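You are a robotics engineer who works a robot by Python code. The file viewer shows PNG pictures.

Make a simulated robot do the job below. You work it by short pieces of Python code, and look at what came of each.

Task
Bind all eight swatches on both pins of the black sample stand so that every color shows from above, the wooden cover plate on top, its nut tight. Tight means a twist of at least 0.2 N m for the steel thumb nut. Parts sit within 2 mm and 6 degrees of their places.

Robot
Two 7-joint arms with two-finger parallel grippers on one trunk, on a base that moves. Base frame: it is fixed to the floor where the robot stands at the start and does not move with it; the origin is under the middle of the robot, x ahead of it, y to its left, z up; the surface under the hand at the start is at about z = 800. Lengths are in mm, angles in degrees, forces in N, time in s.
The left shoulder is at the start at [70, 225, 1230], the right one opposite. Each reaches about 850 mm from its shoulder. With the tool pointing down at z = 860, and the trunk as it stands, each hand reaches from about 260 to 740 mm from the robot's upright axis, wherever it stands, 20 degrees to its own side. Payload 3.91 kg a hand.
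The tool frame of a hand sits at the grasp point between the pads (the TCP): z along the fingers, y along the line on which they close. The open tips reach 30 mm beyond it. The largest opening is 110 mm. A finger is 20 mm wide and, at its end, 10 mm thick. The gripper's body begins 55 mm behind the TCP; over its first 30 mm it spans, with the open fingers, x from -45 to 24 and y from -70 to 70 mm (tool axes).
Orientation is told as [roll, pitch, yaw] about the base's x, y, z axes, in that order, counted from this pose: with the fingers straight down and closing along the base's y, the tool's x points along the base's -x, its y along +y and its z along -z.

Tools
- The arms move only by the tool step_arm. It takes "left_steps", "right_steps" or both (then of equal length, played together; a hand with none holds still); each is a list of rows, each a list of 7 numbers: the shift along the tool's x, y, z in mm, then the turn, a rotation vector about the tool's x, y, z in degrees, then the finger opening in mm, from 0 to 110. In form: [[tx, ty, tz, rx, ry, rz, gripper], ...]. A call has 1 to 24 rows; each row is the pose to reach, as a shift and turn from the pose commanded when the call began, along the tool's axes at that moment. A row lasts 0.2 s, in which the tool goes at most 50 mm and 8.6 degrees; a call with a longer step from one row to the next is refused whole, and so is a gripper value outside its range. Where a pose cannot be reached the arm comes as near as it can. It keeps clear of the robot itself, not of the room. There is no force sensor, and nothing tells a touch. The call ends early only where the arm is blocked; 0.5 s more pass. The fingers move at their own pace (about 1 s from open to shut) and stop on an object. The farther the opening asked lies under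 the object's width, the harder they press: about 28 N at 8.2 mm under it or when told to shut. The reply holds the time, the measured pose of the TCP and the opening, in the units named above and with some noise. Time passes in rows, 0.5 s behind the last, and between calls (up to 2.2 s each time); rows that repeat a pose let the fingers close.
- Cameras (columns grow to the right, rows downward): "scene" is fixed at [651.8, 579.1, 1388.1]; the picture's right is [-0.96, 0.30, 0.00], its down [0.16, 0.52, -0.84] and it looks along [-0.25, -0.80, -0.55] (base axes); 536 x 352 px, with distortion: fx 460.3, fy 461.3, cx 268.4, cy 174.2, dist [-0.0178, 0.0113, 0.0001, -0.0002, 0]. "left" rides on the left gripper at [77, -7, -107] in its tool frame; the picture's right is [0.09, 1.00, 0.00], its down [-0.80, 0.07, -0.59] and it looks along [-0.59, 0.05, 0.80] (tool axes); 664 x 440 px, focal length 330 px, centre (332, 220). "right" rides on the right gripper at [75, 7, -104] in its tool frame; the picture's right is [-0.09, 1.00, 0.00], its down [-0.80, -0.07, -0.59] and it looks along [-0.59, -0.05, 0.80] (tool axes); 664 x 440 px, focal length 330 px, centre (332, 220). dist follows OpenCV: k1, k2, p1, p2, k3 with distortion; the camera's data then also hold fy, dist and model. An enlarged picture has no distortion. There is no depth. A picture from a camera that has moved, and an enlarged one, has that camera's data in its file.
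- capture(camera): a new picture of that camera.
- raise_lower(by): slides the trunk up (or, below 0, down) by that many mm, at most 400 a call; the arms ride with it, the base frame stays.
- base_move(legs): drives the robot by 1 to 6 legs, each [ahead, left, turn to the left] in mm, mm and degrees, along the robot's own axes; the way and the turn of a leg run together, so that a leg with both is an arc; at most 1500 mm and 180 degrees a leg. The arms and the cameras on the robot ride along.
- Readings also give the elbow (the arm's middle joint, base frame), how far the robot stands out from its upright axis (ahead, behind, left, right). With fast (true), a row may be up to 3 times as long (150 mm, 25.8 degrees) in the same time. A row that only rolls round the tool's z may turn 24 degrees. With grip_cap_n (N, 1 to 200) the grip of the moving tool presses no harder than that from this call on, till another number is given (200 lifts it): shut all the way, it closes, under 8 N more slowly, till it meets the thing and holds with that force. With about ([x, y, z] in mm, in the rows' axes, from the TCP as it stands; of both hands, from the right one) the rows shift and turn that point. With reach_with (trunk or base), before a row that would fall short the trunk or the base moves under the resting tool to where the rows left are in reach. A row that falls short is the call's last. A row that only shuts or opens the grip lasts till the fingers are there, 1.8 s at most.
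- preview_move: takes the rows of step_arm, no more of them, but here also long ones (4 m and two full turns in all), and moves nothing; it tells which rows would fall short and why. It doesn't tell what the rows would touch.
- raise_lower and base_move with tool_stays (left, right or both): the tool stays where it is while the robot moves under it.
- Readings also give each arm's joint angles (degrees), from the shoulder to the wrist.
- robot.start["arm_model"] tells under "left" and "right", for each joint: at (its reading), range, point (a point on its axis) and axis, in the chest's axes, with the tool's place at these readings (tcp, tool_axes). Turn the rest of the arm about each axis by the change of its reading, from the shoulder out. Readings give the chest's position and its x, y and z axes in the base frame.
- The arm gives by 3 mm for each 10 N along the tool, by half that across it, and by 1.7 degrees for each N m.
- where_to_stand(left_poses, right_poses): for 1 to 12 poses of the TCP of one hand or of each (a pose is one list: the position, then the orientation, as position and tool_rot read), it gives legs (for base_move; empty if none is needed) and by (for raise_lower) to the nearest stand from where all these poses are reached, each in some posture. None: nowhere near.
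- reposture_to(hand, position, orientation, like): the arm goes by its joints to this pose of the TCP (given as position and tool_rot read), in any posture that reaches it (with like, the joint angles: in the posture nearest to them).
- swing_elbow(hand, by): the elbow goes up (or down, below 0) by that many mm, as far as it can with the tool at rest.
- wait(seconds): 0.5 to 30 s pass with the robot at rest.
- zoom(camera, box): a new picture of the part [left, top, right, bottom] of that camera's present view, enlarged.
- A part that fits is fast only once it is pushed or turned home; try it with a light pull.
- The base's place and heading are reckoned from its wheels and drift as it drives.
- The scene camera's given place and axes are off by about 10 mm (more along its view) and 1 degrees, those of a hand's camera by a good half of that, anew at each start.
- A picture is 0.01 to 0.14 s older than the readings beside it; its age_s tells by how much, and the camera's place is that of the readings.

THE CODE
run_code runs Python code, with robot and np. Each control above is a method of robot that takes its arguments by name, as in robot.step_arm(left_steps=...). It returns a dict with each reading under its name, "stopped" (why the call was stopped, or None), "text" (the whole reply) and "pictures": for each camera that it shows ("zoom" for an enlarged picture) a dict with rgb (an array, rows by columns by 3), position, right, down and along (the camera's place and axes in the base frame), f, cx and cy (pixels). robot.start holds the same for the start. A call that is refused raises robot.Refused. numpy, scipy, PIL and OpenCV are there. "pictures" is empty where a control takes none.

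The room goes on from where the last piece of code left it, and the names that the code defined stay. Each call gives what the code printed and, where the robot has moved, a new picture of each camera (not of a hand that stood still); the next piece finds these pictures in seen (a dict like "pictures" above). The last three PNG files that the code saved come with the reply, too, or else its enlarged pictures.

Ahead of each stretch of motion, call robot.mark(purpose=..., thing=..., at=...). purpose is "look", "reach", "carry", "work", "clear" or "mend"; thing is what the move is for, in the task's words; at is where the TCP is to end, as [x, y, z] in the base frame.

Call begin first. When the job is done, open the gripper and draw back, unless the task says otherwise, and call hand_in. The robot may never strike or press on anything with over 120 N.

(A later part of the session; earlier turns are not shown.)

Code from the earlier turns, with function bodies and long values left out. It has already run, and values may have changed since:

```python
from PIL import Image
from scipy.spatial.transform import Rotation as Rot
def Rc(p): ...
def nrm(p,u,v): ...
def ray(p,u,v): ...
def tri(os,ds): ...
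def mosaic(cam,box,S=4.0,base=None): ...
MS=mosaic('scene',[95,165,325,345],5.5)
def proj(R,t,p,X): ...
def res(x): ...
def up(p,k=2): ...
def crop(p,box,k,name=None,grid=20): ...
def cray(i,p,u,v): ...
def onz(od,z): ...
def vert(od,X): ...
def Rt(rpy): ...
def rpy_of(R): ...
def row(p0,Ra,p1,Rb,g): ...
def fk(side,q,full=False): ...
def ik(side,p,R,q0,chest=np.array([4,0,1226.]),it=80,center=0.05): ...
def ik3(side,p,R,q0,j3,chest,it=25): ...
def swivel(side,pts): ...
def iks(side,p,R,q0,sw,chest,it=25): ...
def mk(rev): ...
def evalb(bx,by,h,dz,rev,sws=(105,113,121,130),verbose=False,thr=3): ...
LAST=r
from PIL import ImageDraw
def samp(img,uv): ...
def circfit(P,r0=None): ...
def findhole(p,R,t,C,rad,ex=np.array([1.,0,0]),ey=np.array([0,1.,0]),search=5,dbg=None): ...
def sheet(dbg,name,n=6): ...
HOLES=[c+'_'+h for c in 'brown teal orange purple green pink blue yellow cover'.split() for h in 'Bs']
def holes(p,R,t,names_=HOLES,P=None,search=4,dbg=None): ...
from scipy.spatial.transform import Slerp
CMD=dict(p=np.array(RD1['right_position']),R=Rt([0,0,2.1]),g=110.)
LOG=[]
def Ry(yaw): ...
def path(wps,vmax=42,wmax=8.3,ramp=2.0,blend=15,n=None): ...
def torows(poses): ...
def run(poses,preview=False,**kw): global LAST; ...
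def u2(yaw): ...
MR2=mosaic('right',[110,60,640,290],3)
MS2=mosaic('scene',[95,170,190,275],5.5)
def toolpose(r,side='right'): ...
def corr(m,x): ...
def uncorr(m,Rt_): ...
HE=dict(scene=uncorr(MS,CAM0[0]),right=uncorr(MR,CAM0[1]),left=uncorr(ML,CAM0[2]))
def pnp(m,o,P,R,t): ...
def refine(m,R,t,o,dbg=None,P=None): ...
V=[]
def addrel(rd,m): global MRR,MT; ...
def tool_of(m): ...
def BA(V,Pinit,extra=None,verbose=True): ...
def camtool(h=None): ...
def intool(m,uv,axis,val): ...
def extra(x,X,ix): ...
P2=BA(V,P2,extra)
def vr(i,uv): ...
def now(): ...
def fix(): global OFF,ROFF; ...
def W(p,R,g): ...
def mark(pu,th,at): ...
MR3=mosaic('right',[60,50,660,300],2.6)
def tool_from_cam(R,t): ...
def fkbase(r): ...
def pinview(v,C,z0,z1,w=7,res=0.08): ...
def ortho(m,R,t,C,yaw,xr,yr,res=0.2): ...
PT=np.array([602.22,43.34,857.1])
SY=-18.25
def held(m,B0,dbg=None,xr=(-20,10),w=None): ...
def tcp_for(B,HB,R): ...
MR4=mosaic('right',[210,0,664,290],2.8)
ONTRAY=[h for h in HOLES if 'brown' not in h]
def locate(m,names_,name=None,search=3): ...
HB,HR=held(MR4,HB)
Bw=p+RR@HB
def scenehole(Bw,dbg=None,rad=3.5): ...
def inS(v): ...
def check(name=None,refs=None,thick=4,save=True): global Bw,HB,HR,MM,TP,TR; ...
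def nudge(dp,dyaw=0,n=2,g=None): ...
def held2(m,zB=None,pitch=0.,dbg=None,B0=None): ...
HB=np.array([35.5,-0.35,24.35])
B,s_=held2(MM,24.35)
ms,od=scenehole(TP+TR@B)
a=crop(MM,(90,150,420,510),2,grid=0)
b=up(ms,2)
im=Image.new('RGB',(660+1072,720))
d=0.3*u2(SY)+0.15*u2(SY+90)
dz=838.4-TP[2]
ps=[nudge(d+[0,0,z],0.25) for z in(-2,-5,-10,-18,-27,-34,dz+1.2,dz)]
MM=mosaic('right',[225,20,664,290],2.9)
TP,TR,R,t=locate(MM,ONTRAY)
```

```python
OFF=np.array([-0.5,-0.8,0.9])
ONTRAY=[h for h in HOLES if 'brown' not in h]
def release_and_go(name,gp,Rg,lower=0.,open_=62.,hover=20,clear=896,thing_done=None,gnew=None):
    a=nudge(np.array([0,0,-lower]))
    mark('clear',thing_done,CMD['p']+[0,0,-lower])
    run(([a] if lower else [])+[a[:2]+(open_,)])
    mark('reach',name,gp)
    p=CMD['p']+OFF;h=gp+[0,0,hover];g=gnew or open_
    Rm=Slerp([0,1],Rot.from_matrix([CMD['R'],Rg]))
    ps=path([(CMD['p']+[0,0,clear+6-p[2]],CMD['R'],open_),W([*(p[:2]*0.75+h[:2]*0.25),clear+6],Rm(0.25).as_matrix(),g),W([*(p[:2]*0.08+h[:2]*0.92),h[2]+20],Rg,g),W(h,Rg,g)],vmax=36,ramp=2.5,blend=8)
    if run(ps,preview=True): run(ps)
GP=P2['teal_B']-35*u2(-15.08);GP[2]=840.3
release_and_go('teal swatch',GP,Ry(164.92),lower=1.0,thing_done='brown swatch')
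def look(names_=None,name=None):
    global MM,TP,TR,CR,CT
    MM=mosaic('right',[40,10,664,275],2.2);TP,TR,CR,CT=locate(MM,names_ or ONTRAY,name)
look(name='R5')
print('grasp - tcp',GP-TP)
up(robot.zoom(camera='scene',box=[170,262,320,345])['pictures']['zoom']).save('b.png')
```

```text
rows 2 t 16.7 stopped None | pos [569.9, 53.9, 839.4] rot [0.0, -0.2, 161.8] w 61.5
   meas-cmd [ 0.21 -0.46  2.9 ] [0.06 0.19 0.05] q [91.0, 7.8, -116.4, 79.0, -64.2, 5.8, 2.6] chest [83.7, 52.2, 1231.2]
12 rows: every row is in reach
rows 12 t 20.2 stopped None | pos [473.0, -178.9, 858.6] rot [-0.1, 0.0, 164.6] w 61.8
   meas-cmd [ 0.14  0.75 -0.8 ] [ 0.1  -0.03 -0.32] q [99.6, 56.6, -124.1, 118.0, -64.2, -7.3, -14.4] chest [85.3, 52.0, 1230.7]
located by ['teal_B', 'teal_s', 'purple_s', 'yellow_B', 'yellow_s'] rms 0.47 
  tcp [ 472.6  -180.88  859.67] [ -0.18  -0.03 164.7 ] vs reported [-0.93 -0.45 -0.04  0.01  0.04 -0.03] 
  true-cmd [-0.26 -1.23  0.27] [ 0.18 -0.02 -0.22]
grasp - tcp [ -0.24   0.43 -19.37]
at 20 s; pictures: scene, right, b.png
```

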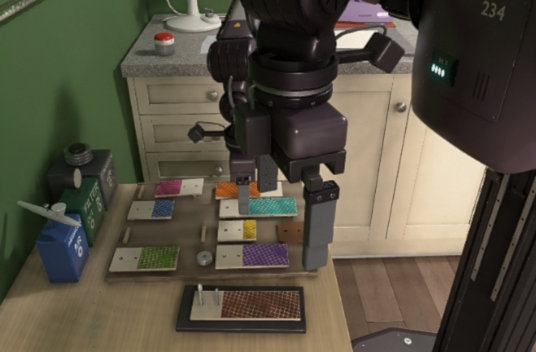

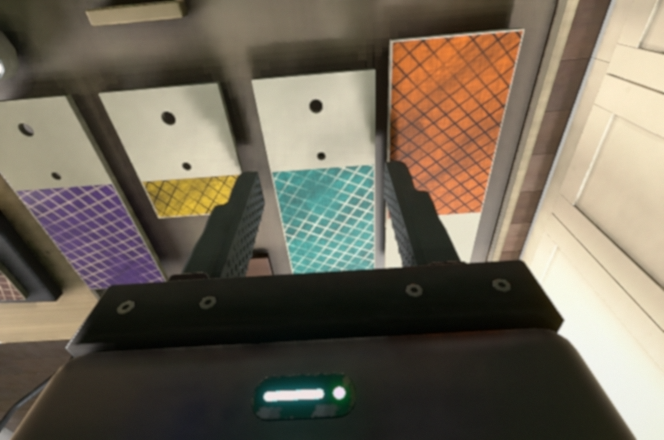

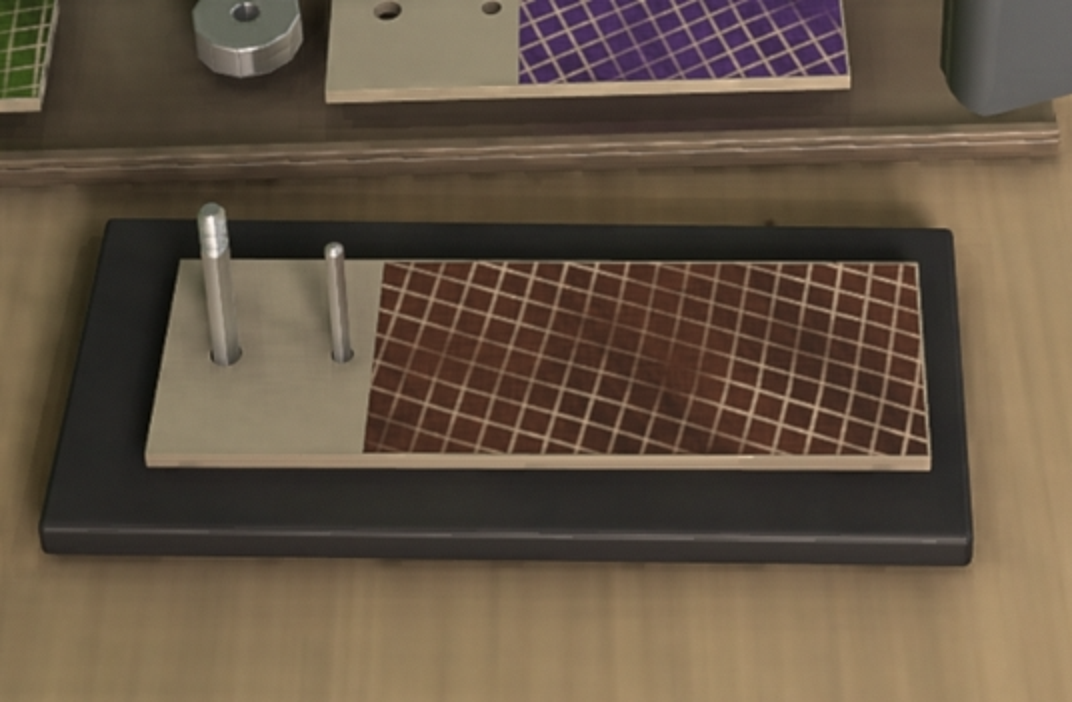

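```python
for L in LOG: print(fkbase(L['r'])[0]-L['cmd']['p'],np.array(L['r']['right_position'])-L['cmd']['p'],L['r']['chest position'])
def grasp(col,GP,Rg,B0,top=815.75,close=44):
    global HB,HS,ONTRAY,TP,TR,MM,HYAW,RGRIP
    dp=GP-TP;Rn=(Rg@TR.T)@CMD['R']
    Rn=Slerp([0,1],Rot.from_matrix([CMD['R'],Rn]))(0.6).as_matrix()
    ps=[(CMD['p']+np.r_[dp[:2]*min(1,f*3),dp[2]*f],Rn,CMD['g']) for f in(0.2,0.55,0.85,1.0)]
    run(ps+[ps[-1][:2]+(close,)])
    ONTRAY=[h for h in ONTRAY if col not in h]
    look()
    zB=(TR.T@(P2[col+'_B']-TP))[2];print('zB by pose',zB)
    HB,HS=held2(MM,zB,B0=B0);dist=np.linalg.norm(HB-HS);zB2=zB+(25.92/dist-1)*140;print('zB by spacing',zB2)
    HB,HS=held2(MM,(zB+zB2)/2,B0=HB);RGRIP=TR.copy()
    HYAW=np.degrees(np.arctan2(*(HB-HS)[1::-1]))
def carry(col,final_top,gap=2.5,thick=4,OS=np.array([-1.0,-0.3,1.4]),pre=None,**kw):
    RSx=Ry(180+SY+HYAW)
    hov=tcp_for(PT+[0,0,thick+gap],HB,RSx)
    mark('carry',col,tcp_for([PT[0],PT[1],final_top+2],HB,RSx))
    p=CMD['p'];h=hov-OS;g=CMD['g'];Rm=Slerp([0,1],Rot.from_matrix([CMD['R'],RSx]))
    ps=path(pre or [(p+[0,0,42],CMD['R'],g),([*(p[:2]*0.75+h[:2]*0.25),h[2]+16],Rm(0.25).as_matrix(),g),(h+[0,0,16],RSx,g),(h+[0,0,2],RSx,g)],vmax=34,ramp=2.5,blend=7)
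    ps+=[(h,RSx,g)]
    if run(ps,preview=True): run(ps,**kw)
def check(name=None,thick=4):
    global Bw,Sw,TP,TR,MM,ERR,EYAW
    MM=mosaic('right',[225,20,664,290],2.9)
    TP,TR,R,t=locate(MM,ONTRAY,name)
    B,s_=held2(MM,HB[2]);print('slip',B-HB,s_-HS)
    B1=TP+TR@B;Sw=TP+TR@s_
    ms,od=scenehole(B1)
    d=(B1-t)/np.linalg.norm(B1-t);B2,e=tri([t,od[0]],[d,od[1]])
    Bw=B1*0.3+B2*0.7;ERR=Bw-PT;dd=B1-Sw;EYAW=np.degrees(np.arctan2(dd[1],dd[0]))-SY
    print('hole-pin (along,left,up): hand',inS(B1-PT),'both',inS(B2-PT),'miss',np.round(e,2),'yaw err %.2f'%EYAW,'gap %.1f'%(ERR[2]-thick))
    a=crop(MM,(90,110,420,470),2,grid=0);dr=ImageDraw.Draw(a)
    c=proj(R,t,MM,PT+1.8*np.array([u2(x) for x in range(0,360,30)]))
    for u in c: x,y=(u[0]-90+.5)*2,(u[1]-110+.5)*2;dr.ellipse([x-1,y-1,x+1,y+1],fill='red')
    b=up(ms,2);im=Image.new('RGB',(660+1072,720));im.paste(a,(0,0));im.paste(b,(660,0));im.save('a.png')
grasp('teal',GP,Ry(164.92),[35.3,0,24.5])
if 52<LAST['right_gripper_width']<57:
    carry('teal swatch',807.8+8);check('R6')
```

```text
[-3.07 -1.65  3.24] [-0.03 -0.3   0.8 ] [85.8, 51.6, 1230.8]
[-4.18 -0.47  2.21] [-0.42  2.09  0.31] [85.8, 51.7, 1230.8]
[-5.43  1.65  4.99] [-2.18 -0.29  2.45] [84.9, 54.2, 1232.1]
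[-4.94  1.65  3.64] [-1.3   1.3   1.85] [85.0, 54.5, 1232.1]
[-5.52  2.26  3.26] [-1.    1.34  0.05] [84.9, 54.5, 1232.1]
[-4.95 -0.38  4.47] [-1.49  0.54  1.9 ] [83.7, 52.1, 1231.3]
[-4.1   0.26  5.97] [ 0.21 -0.46  2.9 ] [83.7, 52.2, 1231.2]
[-3.09  0.72  0.95] [ 0.14  0.75 -0.8 ] [85.3, 52.0, 1230.7]
rows 5 t 22.0 stopped None | pos [470.8, -179.2, 841.3] rot [0.2, -0.2, 165.1] w 54.8
   meas-cmd [-1.82  0.01  1.27] [-0.04  0.23  0.05] q [97.0, 55.0, -124.7, 115.9, -62.2, -8.6, -15.3] chest [85.0, 52.3, 1230.7]
located by ['yellow_B', 'yellow_s'] rms 0.83 
  tcp [ 472.37 -179.34  841.73] [  0.3   -0.21 165.  ] vs reported [-0.79 -1.32 -0.19 -0.03  0.03  0.01] 
  true-cmd [-0.25 -0.13  1.7 ] [-0.13  0.27 -0.05]
zB by pose 25.894801289116838
holes in tool [35.07 -0.43 25.89] [ 9.12 -0.27 25.89] dist 25.95 yaw -0.35 err 0.01 0.02
zB by spacing 25.708338103871963
holes in tool [35.11 -0.43 25.8 ] [ 9.17 -0.27 25.8 ] dist 25.94 yaw -0.35 err 0.01 0.01
13 rows: every row is in reach
rows 13 t 25.6 stopped None | pos [569.9, 55.6, 886.9] rot [0.3, -0.1, 161.5] w 54.8
   meas-cmd [ 0.09  1.17 -1.1 ] [-0.25  0.19  0.1 ] q [94.6, 10.3, -110.9, 83.0, -70.7, 6.9, 3.5] chest [86.1, 52.5, 1227.9]
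located by ['purple_B', 'purple_s', 'yellow_B', 'yellow_s', 'cover_B', 'cover_s'] rms 0.37 
  tcp [569.47  53.58 888.12] [  0.22  -0.16 161.57] vs reported [-0.19  0.24 -0.19  0.14  0.01 -0.08] 
  true-cmd [-0.34 -0.86  0.12] [-0.16  0.22  0.17]
holes in tool [35.13 -0.42 25.8 ] [ 9.2  -0.25 25.8 ] dist 25.92 yaw -0.37 err 0.01 0.01
slip [0.02 0.01 0.  ] [0.04 0.02 0.  ]
scene hole - estimate [-0.02 -0.22  0.  ] r 3.42 err 0.04
hole-pin (along,left,up): hand [ 0.75 -0.33  5.12] both [ 0.79 -0.35  5.29] miss [0.03 0.03] yaw err 0.19 gap 1.2
at 26 s; pictures: scene, right, a.png
```

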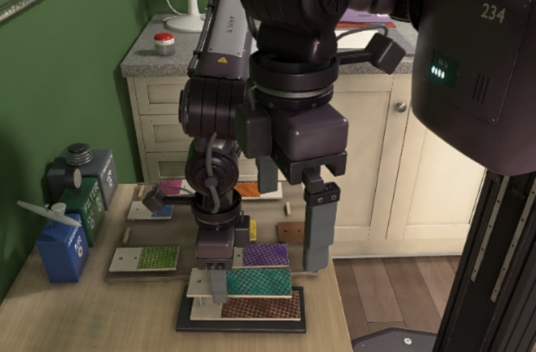

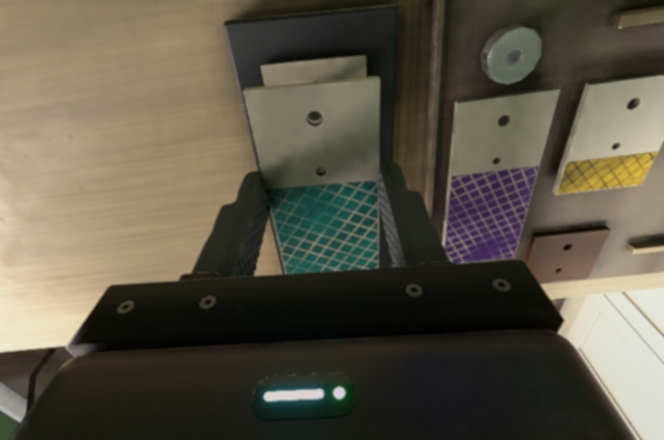

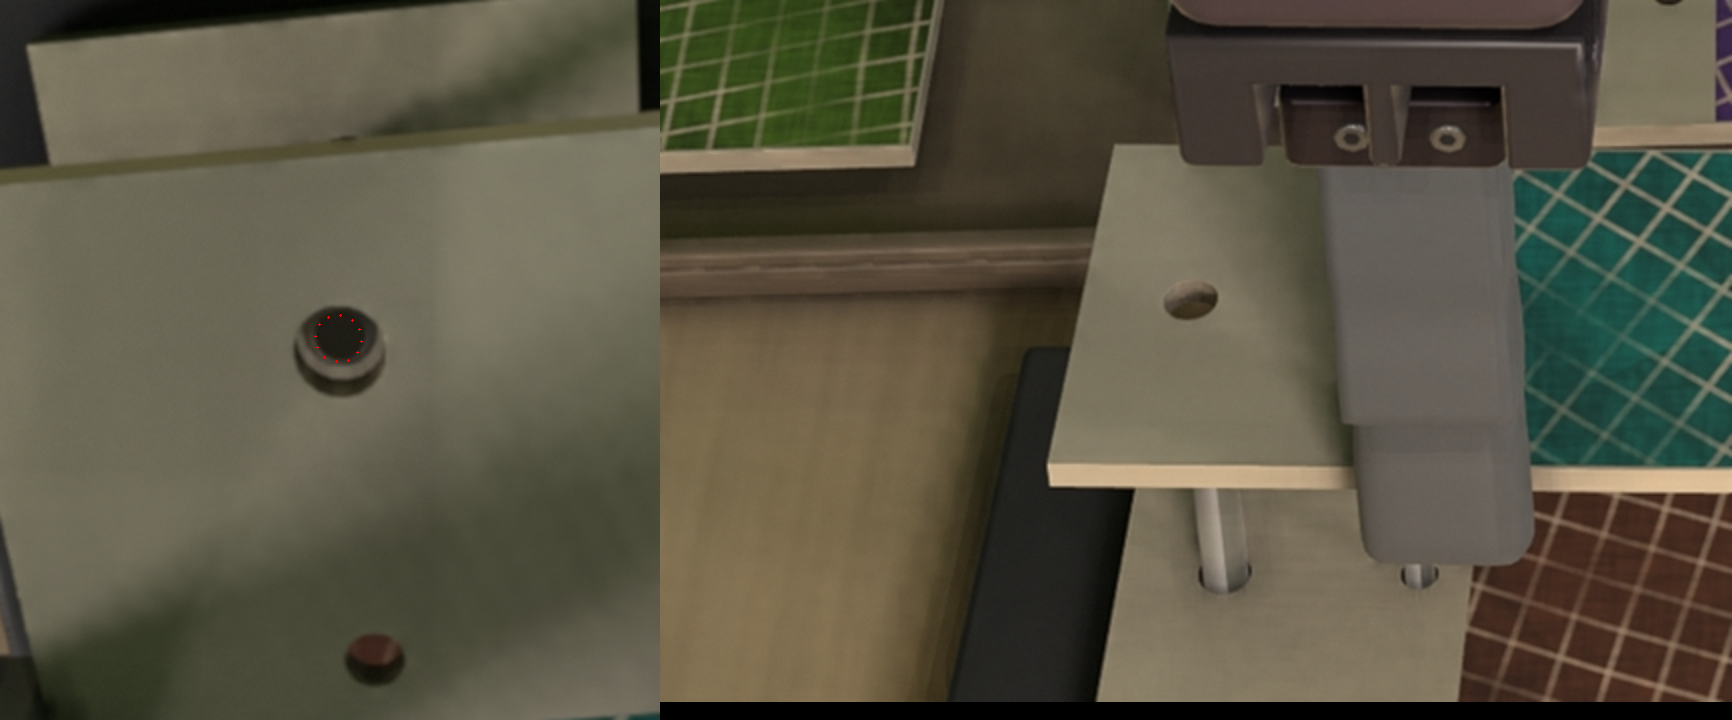

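```python
def insert(final_top,thick=4,extra=0.3,gain=0.9):
    global MM,TP,TR
    d=-np.r_[ERR[:2],0]*gain;gap=ERR[2]-thick;dz=final_top-Bw[2]-extra
    zs=[-max(gap-1.2,0.1),-gap-0.6,-gap-3.5,-gap-7.5,-gap-11,-gap-14]
    zs=[z for z in zs if z>dz+2.5]
    rem=dz-zs[-1];k=max(2,int(np.ceil(-rem/7.5))+1)
    zs+=[zs[-1]+rem*np.sin(np.pi/2*(i+1)/k) for i in range(k)]
    run([nudge(d+[0,0,z],-EYAW*0.8) for z in zs])
    MM=mosaic('right',[225,20,664,290],2.4);TP,TR,R,t=locate(MM,ONTRAY)
    print('top of held plate above its place: %.1f'%((TP+TR@HB)[2]-final_top))
    a=crop(MM,(0,60,500,560),1,grid=0).resize((702,702));b=up(robot.zoom(camera='scene',box=[170,262,320,345])['pictures']['zoom'])
    im=Image.new('RGB',(702+1072,702));im.paste(a,(0,0));im.paste(b,(702,0));im.save('a.png')
insert(815.8)
```

```text
rows 12 t 28.3 stopped None | pos [569.1, 55.5, 844.7] rot [0.0, -0.2, 161.2] w 54.8
   meas-cmd [-0.17  0.46  3.54] [ 0.06  0.19 -0.04] q [89.8, 8.9, -113.3, 79.2, -66.9, 4.1, 2.1] chest [84.1, 52.4, 1227.3]
located by ['purple_B', 'purple_s', 'cover_B'] rms 0.55 
  tcp [568.96  54.1  844.18] [  0.13  -0.19 161.06] vs reported [ 0.3   0.04  0.44 -0.04  0.1  -0.15] 
  true-cmd [-0.31 -0.93  3.01] [-0.06  0.22 -0.19]
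top of held plate above its place: 2.5
at 28 s; pictures: scene, right, a.png
```

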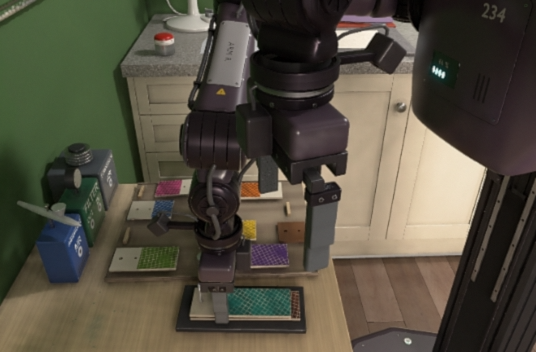

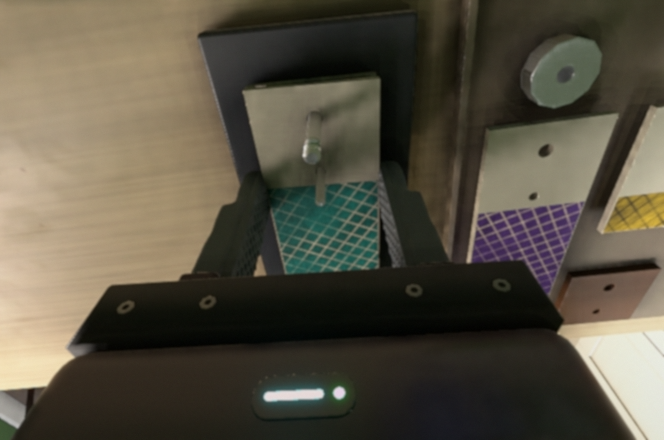

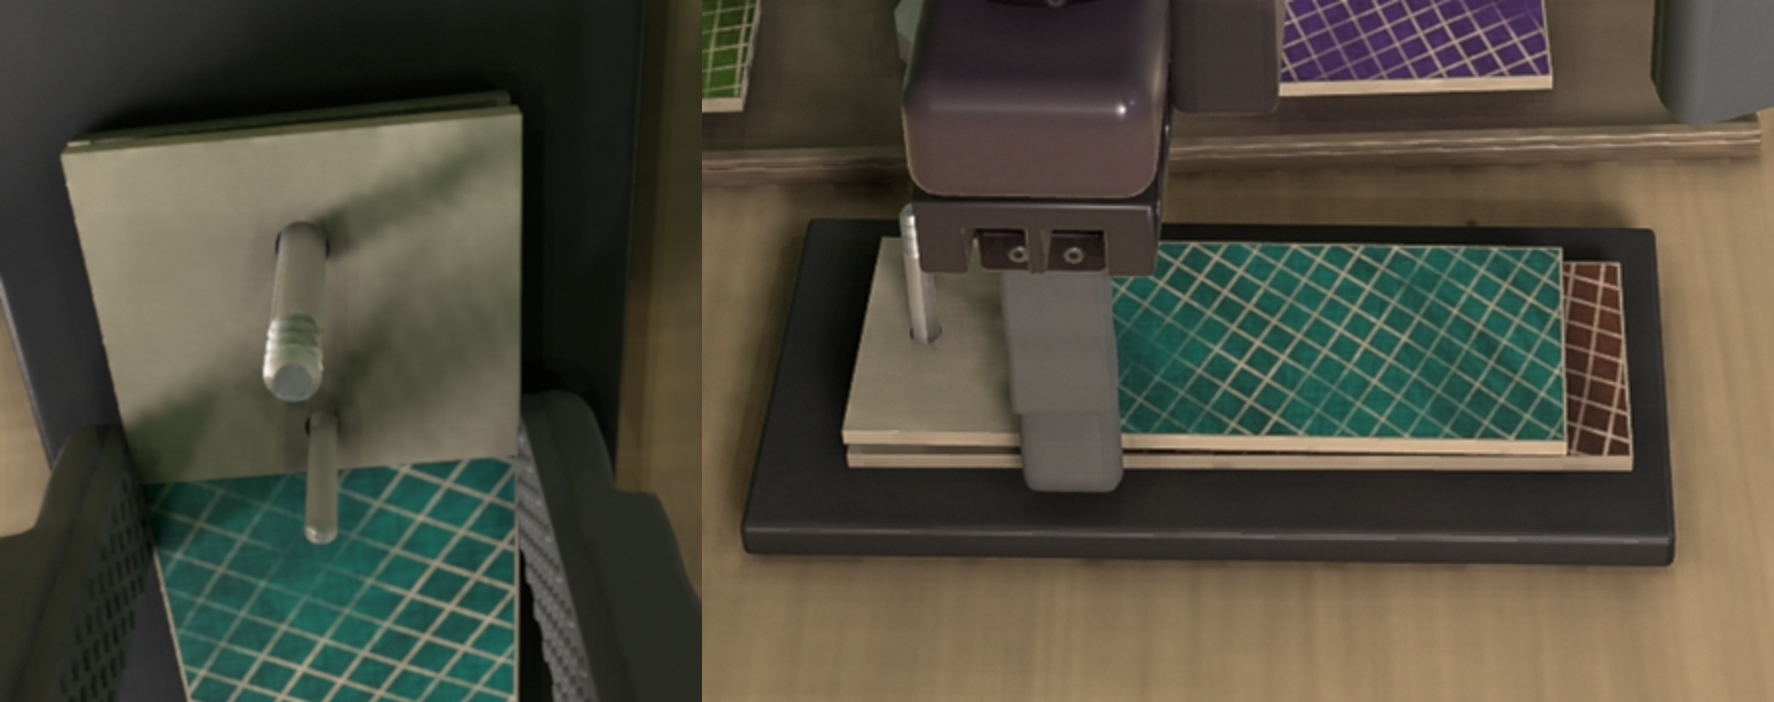

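```python
Rs,ts=V[0]['pose'];pp=np.array([680.56,-163.13,878.96]);RR=Rt([0.12,-0.03,164.83])
for uv in [(462/2,419.5/2),(574/2,419/2)]:
    d=RR.T@Rs@np.r_[nrm(MS2,*uv),1];o=RR.T@(ts-pp)
    print('far finger tip',[(o+d*(y-o[1])/d[1]).round(1) for y in(32.4,33.2)])
for uv in [(380/2,699/2),(485/2,697/2)]:
    d=RR.T@Rs@np.r_[nrm(MS2,*uv),1];o=RR.T@(ts-pp)
    print('near finger tip',[(o+d*(y-o[1])/d[1]).round(1) for y in(-41.4,-42.4,-43.4)])
print([intool(MR2,uv,2,29.8).round(1) for uv in [(833.5,304),(858,303),(880,302),(895,311)]])
```

```text
far finger tip [array([ 8.5, 32.4, 32.1]), array([ 8.8, 33.2, 32.7])]
far finger tip [array([-10.9,  32.4,  32.5]), array([-10.7,  33.2,  33.1])]
near finger tip [array([  7.4, -41.4,  33.3]), array([  7.1, -42.4,  32.5]), array([  6.8, -43.4,  31.6])]
near finger tip [array([ -9.5, -41.4,  33.4]), array([ -9.8, -42.4,  32.6]), array([-10.1, -43.4,  31.8])]
[array([10. , 32.5, 29.8]), array([ 9.9, 36.5, 29.8]), array([ 9.8, 40. , 29.8]), array([ 7.9, 42.6, 29.8])]
at 28 s; pictures: none, as the robot has not moved
```

```python
TIP=32.4
def release(thing,up_=0.,open_=62.):
    mark('clear',thing,CMD['p']+[0,0,55])
    a=nudge(np.array([0,0,up_]))
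    run(([a] if up_ else [])+[a[:2]+(open_,)])
def yawof(R): return rpy_of(R)[2]
def goto_plan(gp,yaw1,hover=20,clear=900,gnew=None,fast=False):
    p=CMD['p']+OFF;h=gp+[0,0,hover];g=gnew or CMD['g'];y0=yawof(CMD['R']);Y=lambda f:Ry(y0+(yaw1-y0)*f)
    return path([(CMD['p']+[0,0,clear+4-p[2]],CMD['R'],CMD['g']),W([*(p[:2]*0.65+h[:2]*0.35),clear+4],Y(0.35),g),W([*(p[:2]*0.06+h[:2]*0.94),h[2]+18],Y(0.96),g),W(h,Y(1),g)],vmax=36,wmax=13 if fast else 8.2,ramp=2.5,blend=8)
OFF=np.array([-0.3,-0.9,0.7])
release('teal swatch',up_=1.8)
GP=P2['orange_B']+35*u2(-15.15);GP[2]=842.3
ps=goto_plan(GP,-15.15,fast=True)
print(np.array([[*a[0],yawof(a[1])] for a in ps]))
if run(ps,preview=True):
    mark('reach','orange swatch',GP);run(ps,fast=True)
    look(name='R7');print('grasp - tcp',GP-TP)
up(robot.zoom(camera='scene',box=[170,262,320,345])['pictures']['zoom']).save('b.png')
```

```text
rows 2 t 29.4 stopped None | pos [569.6, 54.7, 842.6] rot [0.1, -0.3, 161.2] w 62.0
   meas-cmd [ 0.33 -0.34 -0.36] [ 0.    0.32 -0.04] q [90.8, 8.7, -114.6, 79.7, -65.9, 5.1, 2.8] chest [86.8, 52.9, 1227.2]
[[ 569.27   55.04  850.    161.24]
 [ 569.27   55.04  871.62  161.24]
 [ 567.92   52.35  901.23  160.34]
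 [ 557.83   32.37  903.3   147.3 ]
 [ 547.27   11.47  903.3   134.45]
 [ 536.56   -9.72  903.3   121.41]
 [ 526.01  -30.62  903.3   108.56]
 [ 515.42  -51.59  902.4    95.53]
 [ 505.22  -71.79  899.6    82.69]
 [ 494.87  -92.26  896.73   69.67]
 [ 484.68 -112.46  893.9    56.83]
 [ 474.33 -132.93  891.03   43.81]
 [ 464.14 -153.12  888.2    30.97]
 [ 453.79 -173.6   885.34   17.95]
 [ 443.6  -193.79  882.51    5.11]
 [ 433.73 -213.32  878.54   -7.19]
 [ 426.76 -227.13  866.44  -13.25]
 [ 424.42 -231.76  861.6   -15.15]]
18 rows: every row is in reach
rows 18 t 34.1 stopped None | pos [423.2, -231.8, 861.5] rot [-0.1, 0.2, -15.2] w 62.0
   meas-cmd [-1.22 -0.04 -0.1 ] [-0.04  0.22 -0.05] q [91.6, 74.6, -114.9, 125.5, -70.4, -13.0, 155.9] chest [85.1, 51.9, 1229.7]
located by ['orange_B', 'orange_s', 'purple_B', 'yellow_B', 'yellow_s', 'cover_B'] rms 4.28 
  tcp [ 420.47 -235.4   864.21] [ -0.02   0.59 -15.08] vs reported [-3.17 -1.68  2.87  0.07  0.31  0.07] 
  true-cmd [-3.95 -3.64  2.61] [0.13 0.57 0.07]
grasp - tcp [  3.65   2.74 -21.91]
at 34 s; pictures: scene, right, b.png
```

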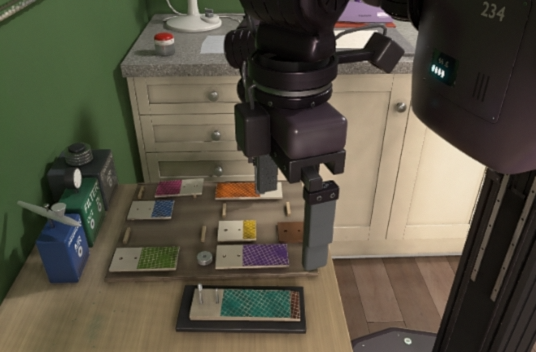

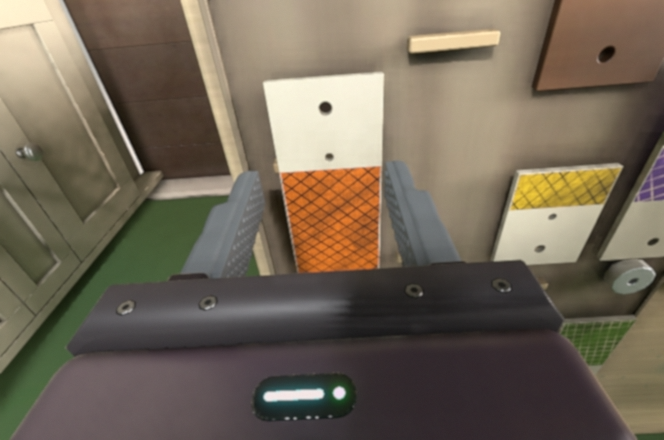

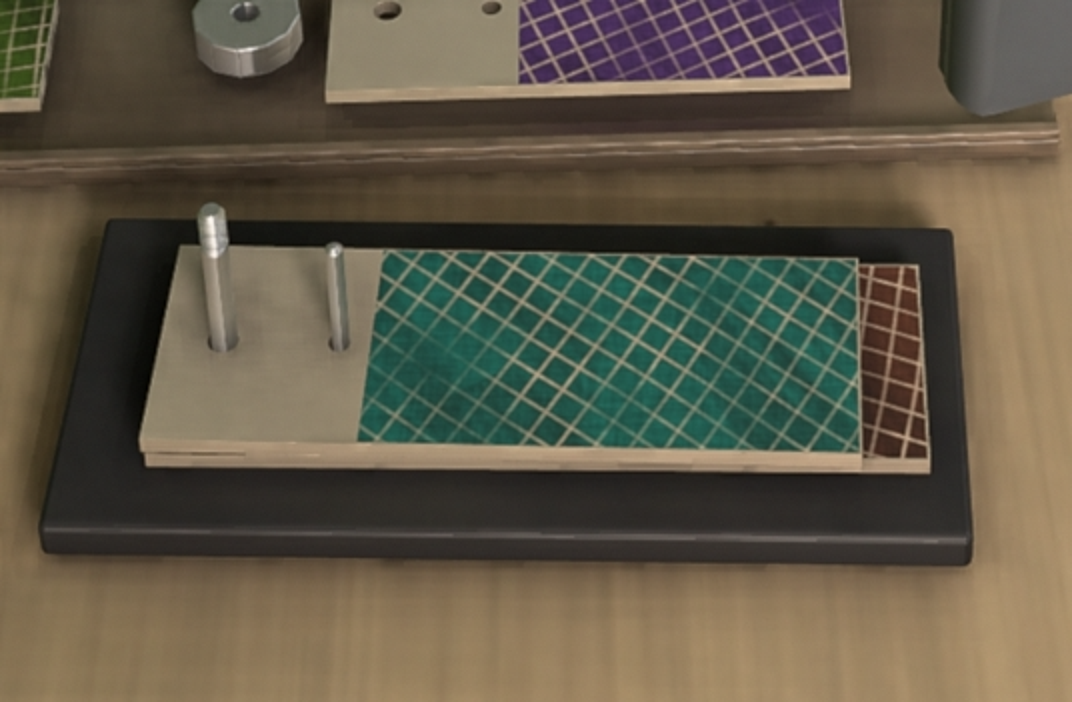

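```python
V.pop()
Image.fromarray(MM['rgb']).save('a.png')
R,t=corr(MM,HE['right']);dbg=[]
for n in ONTRAY:
    h=findhole(MM,R,t,P2[n],3.5 if n[-1]=='B' else 2.5,search=6,dbg=dbg)
    if h: print(n,h['X']-P2[n],round(h['r'],2),round(h['err'],2),round(h['score'],1))
sheet(dbg,'b.png')
up(robot.zoom(camera='right',box=[225,120,335,200])['pictures']['zoom']).save('c.png')
```

```text
orange_B [2.58 2.26 0.  ] 3.39 0.02 14.8
orange_s [2.38 2.14 0.  ] 2.4 0.01 12.8
purple_B [ 0.78 -0.57  0.  ] 3.35 0.04 9.6
yellow_B [ 0.8  -0.52  0.  ] 3.37 0.03 10.2
yellow_s [ 0.89 -0.56  0.  ] 2.41 0.02 10.8
cover_B [ 1.22 -0.65  0.  ] 3.63 0.05 9.0
at 34 s; pictures: a.png, b.png, c.png
```

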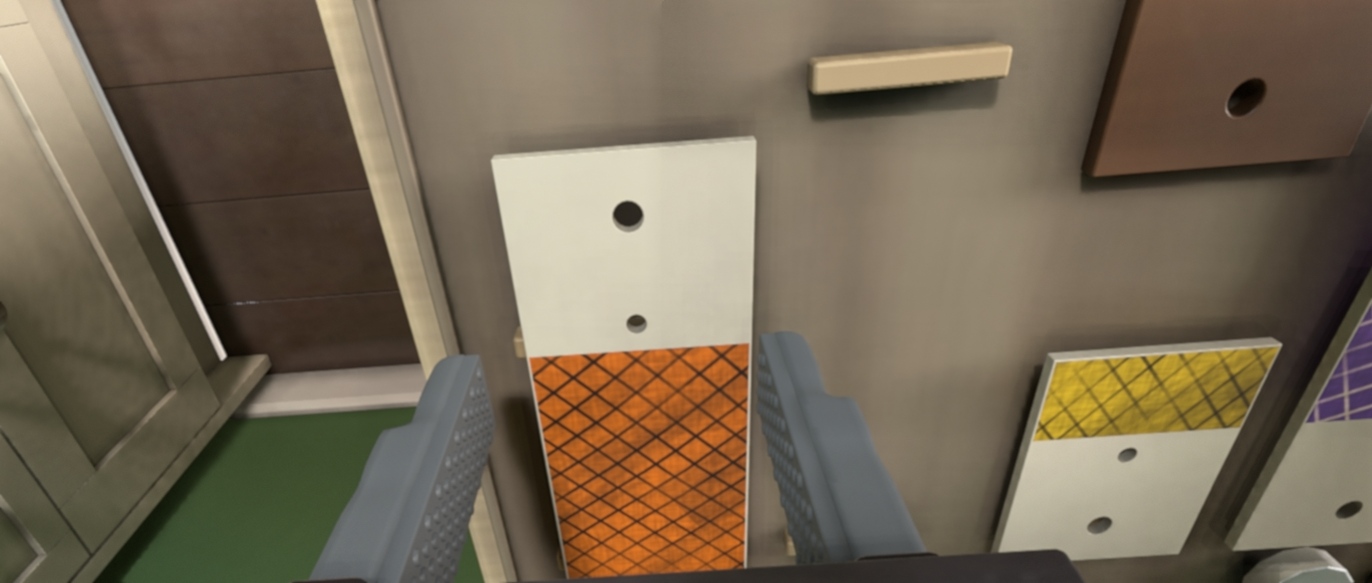

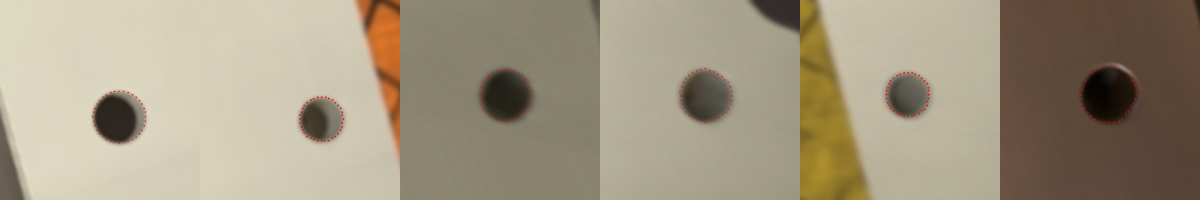

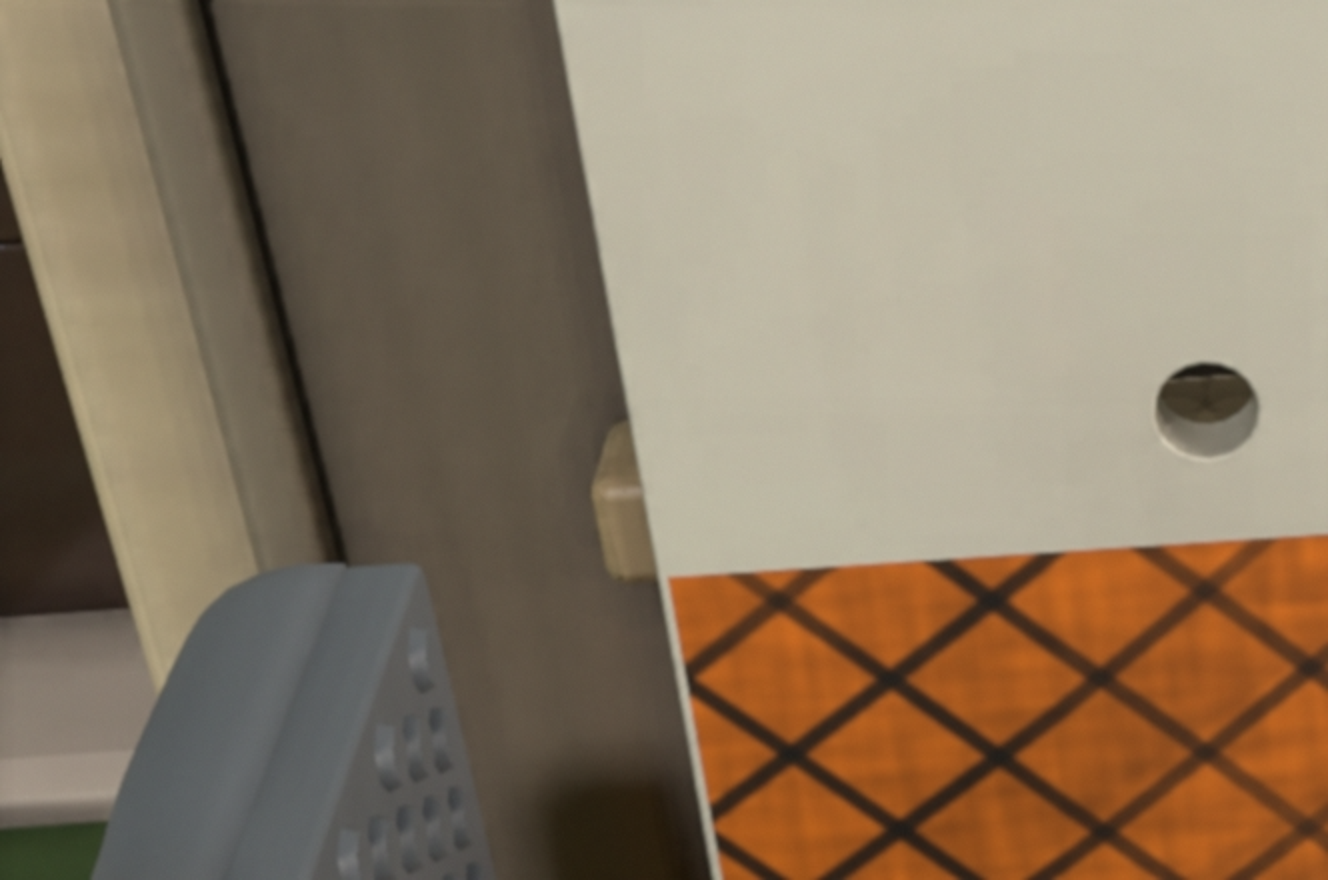

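```python
zz=robot.zoom(camera='right',box=[225,120,335,200])['pictures']['zoom']
TP,TR,CR,CT=locate(MM,['purple_B','yellow_B','yellow_s','cover_B'])
for n in ['orange_B','orange_s']:
    h=findhole(MM,CR,CT,P2[n],3.5 if n[-1]=='B' else 2.5,search=6);print(n,h['X'],h['X']-P2[n]);P2[n]=h['X']
d=P2['orange_s']-P2['orange_B'];yo=np.degrees(np.arctan2(d[1],d[0]));print('yaw',yo,np.linalg.norm(d))
for uv in [(595,490),(612,578),(655,578)]:
    X=onz((CT,CR@np.r_[nrm(zz,uv[0]/2,uv[1]/2),1]),811.7)-P2['orange_B'];print('batten',X@u2(yo),X@u2(yo+90))
for c in 'orange purple green pink blue yellow cover'.split(): print(c,'along',(P2[c+'_B']@u2(-15.08)).round(1),'lateral',(P2[c+'_B']@u2(74.92)).round(1))
print('nut',P2['nut']@u2(-15.08),P2['nut']@u2(74.92))
# top view of the tray from the first scene picture
I,xs,ys=ortho(MS,*V[0]['pose'],np.array([0,0,815.7]),-15.08,(400,760),(-175,145),0.35)
Image.fromarray(I.clip(0,255).astype(np.uint8)).save('a.png')
```

```text
located by ['purple_B', 'yellow_B', 'yellow_s', 'cover_B'] rms 0.78 
  tcp [ 422.18 -233.37  861.83] [ -0.03   0.28 -15.2 ] vs reported [-1.45  0.35  0.49 -0.01  0.01 -0.05] 
  true-cmd [-2.23 -1.62  0.23] [ 0.05  0.28 -0.05]
orange_B [ 391.61 -220.94  815.73] [1.27 2.57 0.  ]
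orange_s [ 416.58 -227.89  815.72] [1.15 2.41 0.  ]
yaw -15.553619194849535 25.92569324769573
batten 30.043518789111552 -31.05147947638206
batten 35.02850666863707 -31.040017641635743
batten 35.19144432445043 -28.851751951628597
orange along 435.6 lateral -111.5
purple along 538.2 lateral 92.9
green along 721.2 lateral 92.7
pink along 608.2 lateral -131.9
blue along 721.0 lateral -51.4
yellow along 538.1 lateral 20.7
cover along 423.0 lateral 20.9
nut 573.1333635968914 94.34751729362382
at 34 s; pictures: a.png
```

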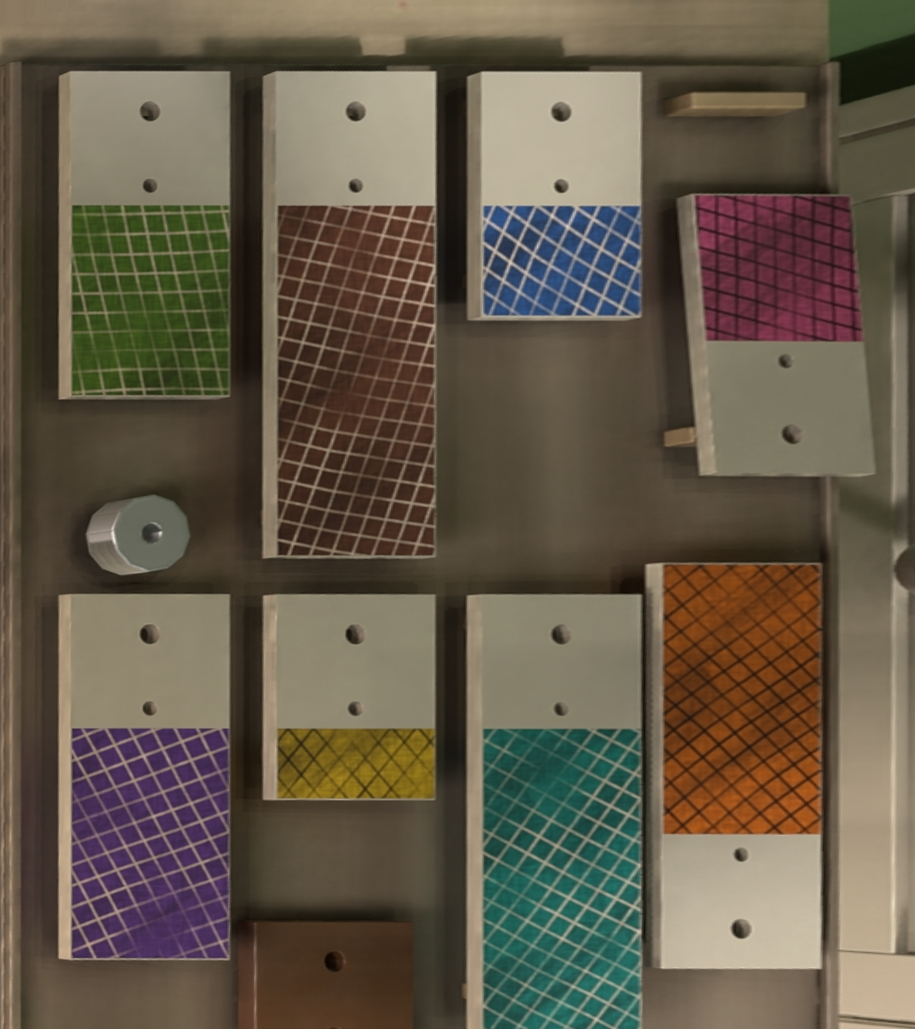

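```python
GP=P2['orange_B']+48.5*u2(yo);GP[2]=842.6
mark('reach','orange swatch',GP)
def grasp(col,GP,Rg,B0,close=44):
    global HB,HS,ONTRAY,TP,TR,MM,HYAW,RGRIP
    dp=GP-TP;Rn=(Rg@TR.T)@CMD['R']
    Rn=Slerp([0,1],Rot.from_matrix([CMD['R'],Rn]))(0.7).as_matrix()
    fs=(0.2,0.55,0.85,1.0) if np.linalg.norm(dp[:2])<4 else (0.08,0.25,0.5,0.75,0.92,1.0)
    ps=[(CMD['p']+np.r_[dp[:2]*min(1,f*2.2),dp[2]*f],Rn,CMD['g']) for f in fs]
    run(ps+[ps[-1][:2]+(close,)])
    ONTRAY=[h for h in ONTRAY if col not in h]
    look()
    zB=(TR.T@(P2[col+'_B']-TP))[2];print('zB by pose',zB)
    HB,HS=held2(MM,zB,B0=B0);dist=np.linalg.norm(HB-HS);zB2=zB+(25.92/dist-1)*140;print('zB by spacing',zB2)
    HB,HS=held2(MM,(zB+zB2)/2,B0=HB);RGRIP=TR.copy()
    HYAW=np.degrees(np.arctan2(*(HB-HS)[1::-1]))
    Image.fromarray(MM['rgb']).save('b.png')
grasp('orange',GP,Ry(yo),[48.5,0,27.3])
```

```text
rows 7 t 36.2 stopped None | pos [440.7, -232.1, 844.1] rot [-0.2, -0.1, -15.3] w 54.7
   meas-cmd [0.14 0.23 1.73] [-0.18  0.15  0.1 ] q [88.9, 71.4, -115.2, 120.8, -67.1, -13.7, 154.2] chest [85.2, 51.9, 1229.7]
located by ['yellow_B', 'yellow_s', 'cover_B'] rms 1.13 
  tcp [ 438.28 -232.57  843.88] [ -0.22   0.11 -15.24] vs reported [-2.19  0.53  0.14  0.06  0.1   0.01] 
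  true-cmd [-2.28 -0.24  1.51] [-0.15  0.36  0.16]
zB by pose 28.23777958554028
holes in tool [47.92 -0.01 28.24] [21.71 -0.12 28.24] dist 26.20 yaw 0.24 err 0.02 0.01
zB by spacing 26.723083235972585
holes in tool [48.11  0.04 27.48] [22.04 -0.07 27.48] dist 26.07 yaw 0.24 err 0.02 0.01
at 36 s; pictures: scene, right, b.png
```

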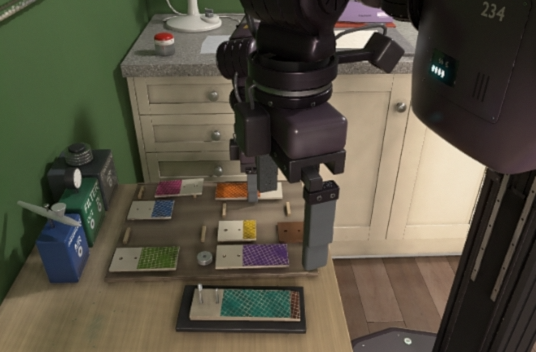

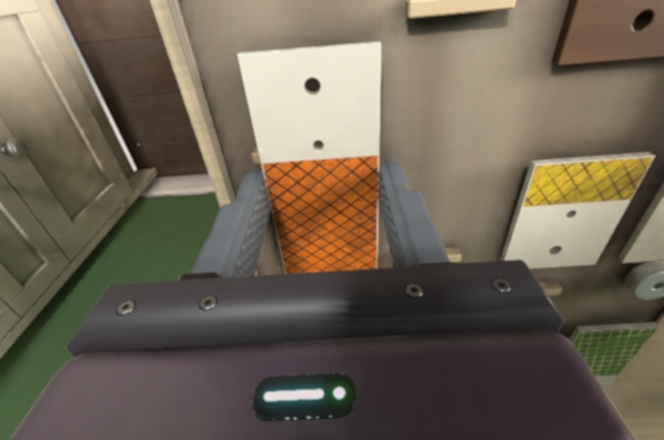

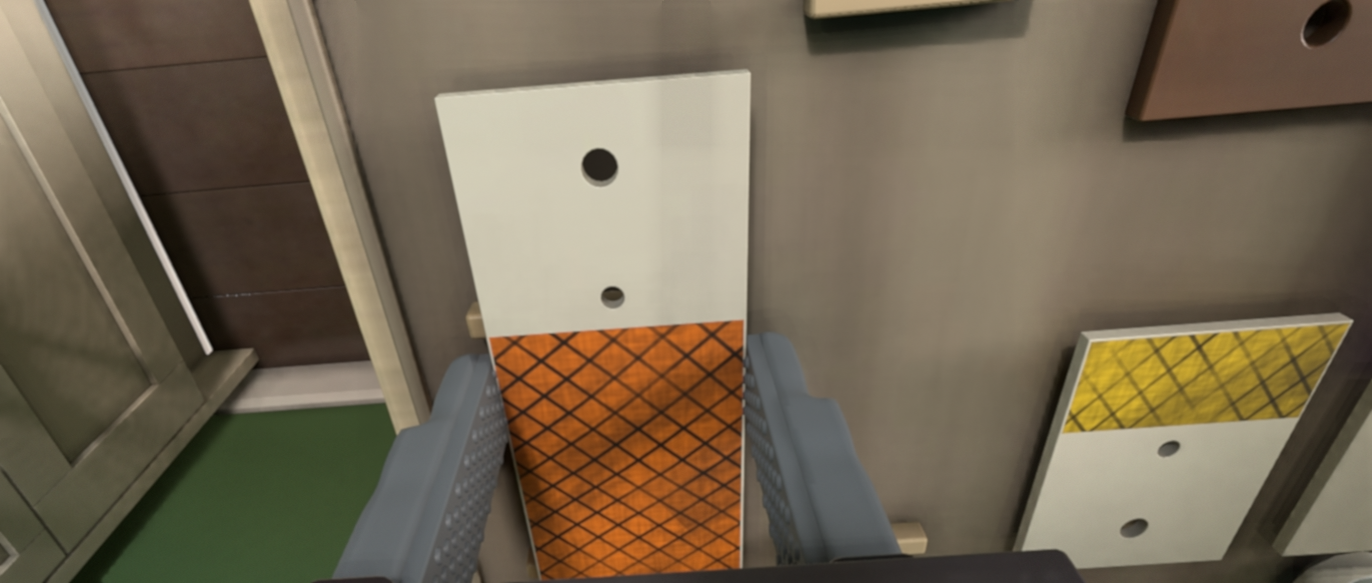

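```python
def carry(col,final_top,gap=2.5,thick=4,OS=np.array([-0.6,-0.6,0.8]),fast=False,Rgoal=None,lift=42):
    RSx=Ry(180+SY+HYAW) if Rgoal is None else Rgoal
    hov=tcp_for(PT+[0,0,thick+gap],HB,RSx)
    mark('carry',col,tcp_for([PT[0],PT[1],final_top],HB,RSx))
    p=CMD['p'];h=hov-OS;g=CMD['g'];Rm=Slerp([0,1],Rot.from_matrix([CMD['R'],RSx]))
    if fast:
        y0=yawof(CMD['R']);y1=yawof(RSx);dy=y1-y0;assert 150<dy<200
        A=Ry(y0).T@CMD['R'];Bm=Ry(y1).T@RSx;Sl=Slerp([0,1],Rot.from_matrix([A,Bm]))
        Rf=lambda f:Ry(y0+dy*f)@Sl(f).as_matrix()
    else: Rf=lambda f:Rm(f).as_matrix()
    ps=path([(p+[0,0,lift],CMD['R'],g),([*(p[:2]*0.7+h[:2]*0.3),h[2]+16],Rf(0.3),g),(h+[0,0,16],RSx,g),(h+[0,0,2],RSx,g)],vmax=34,wmax=11.5 if fast else 8.2,ramp=2.5,blend=7)
    ps+=[(h,RSx,g)]
    if run(ps,preview=True): run(ps,**(dict(fast=True) if fast else {}));return True
def check(name=None,thick=4):
    global Bw,Sw,TP,TR,MM,ERR,EYAW
    MM=mosaic('right',[225,20,664,290],2.9)
    TP,TR,R,t=locate(MM,ONTRAY,name)
    B,s_=held2(MM,HB[2]);print('slip',B-HB,s_-HS)
    B1=TP+TR@B;Sw=TP+TR@s_
    ms,od=scenehole(B1)
    d=(B1-t)/np.linalg.norm(B1-t);B2,e=tri([t,od[0]],[d,od[1]])
    Bw=B1*0.3+B2*0.7;ERR=Bw-PT;dd=B1-Sw;EYAW=np.degrees(np.arctan2(dd[1],dd[0]))-SY
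    print('hole-pin (along,left,up): hand',inS(B1-PT),'both',inS(B2-PT),'miss',np.round(e,2),'yaw err %.2f'%EYAW,'gap %.1f'%(ERR[2]-thick))
    v0=int(max(0,proj(R,t,MM,B1)[0,1]-130))
    a=crop(MM,(90,v0,420,v0+360),2,grid=0);dr=ImageDraw.Draw(a)
    c=proj(R,t,MM,PT+1.8*np.array([u2(x) for x in range(0,360,30)]))
    for u in c: x,y=(u[0]-90+.5)*2,(u[1]-v0+.5)*2;dr.ellipse([x-1,y-1,x+1,y+1],fill='red')
    b=up(ms,2);im=Image.new('RGB',(660+1072,720));im.paste(a,(0,0));im.paste(b,(660,0));im.save('a.png')
if carry('orange swatch',819.8,fast=True): check('R8')
```

```text
21 rows: every row is in reach
rows 21 t 41.5 stopped None | pos [557.1, 58.5, 890.3] rot [0.1, -0.2, 161.7] w 54.7
   meas-cmd [ 0.02 -0.35  0.02] [-0.03  0.22 -0.29] q [100.0, 8.6, -117.8, 87.5, -64.0, 11.0, 9.3] chest [85.5, 53.0, 1231.0]
located by ['purple_B', 'purple_s', 'yellow_B', 'yellow_s', 'cover_B', 'cover_s'] rms 0.62 
  tcp [556.69  57.02 890.69] [  0.04  -0.22 161.71] vs reported [ 1.34  0.19  0.39  0.02 -0.02 -0.07] 
  true-cmd [-0.39 -1.83  0.4 ] [ 0.03  0.22 -0.28]
holes in tool [47.99 -0.05 27.48] [21.94 -0.14 27.48] dist 26.05 yaw 0.20 err 0.01 0.00
slip [-0.12 -0.09  0.  ] [-0.1  -0.07  0.  ]
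scene hole - estimate [ 0.   -0.74  0.  ] r 3.48 err 0.03
hole-pin (along,left,up): hand [ 0.37 -1.27  5.92] both [ 0.49 -1.32  6.56] miss [0.04 0.04] yaw err -0.23 gap 2.4
at 41 s; pictures: scene, right, a.png
```

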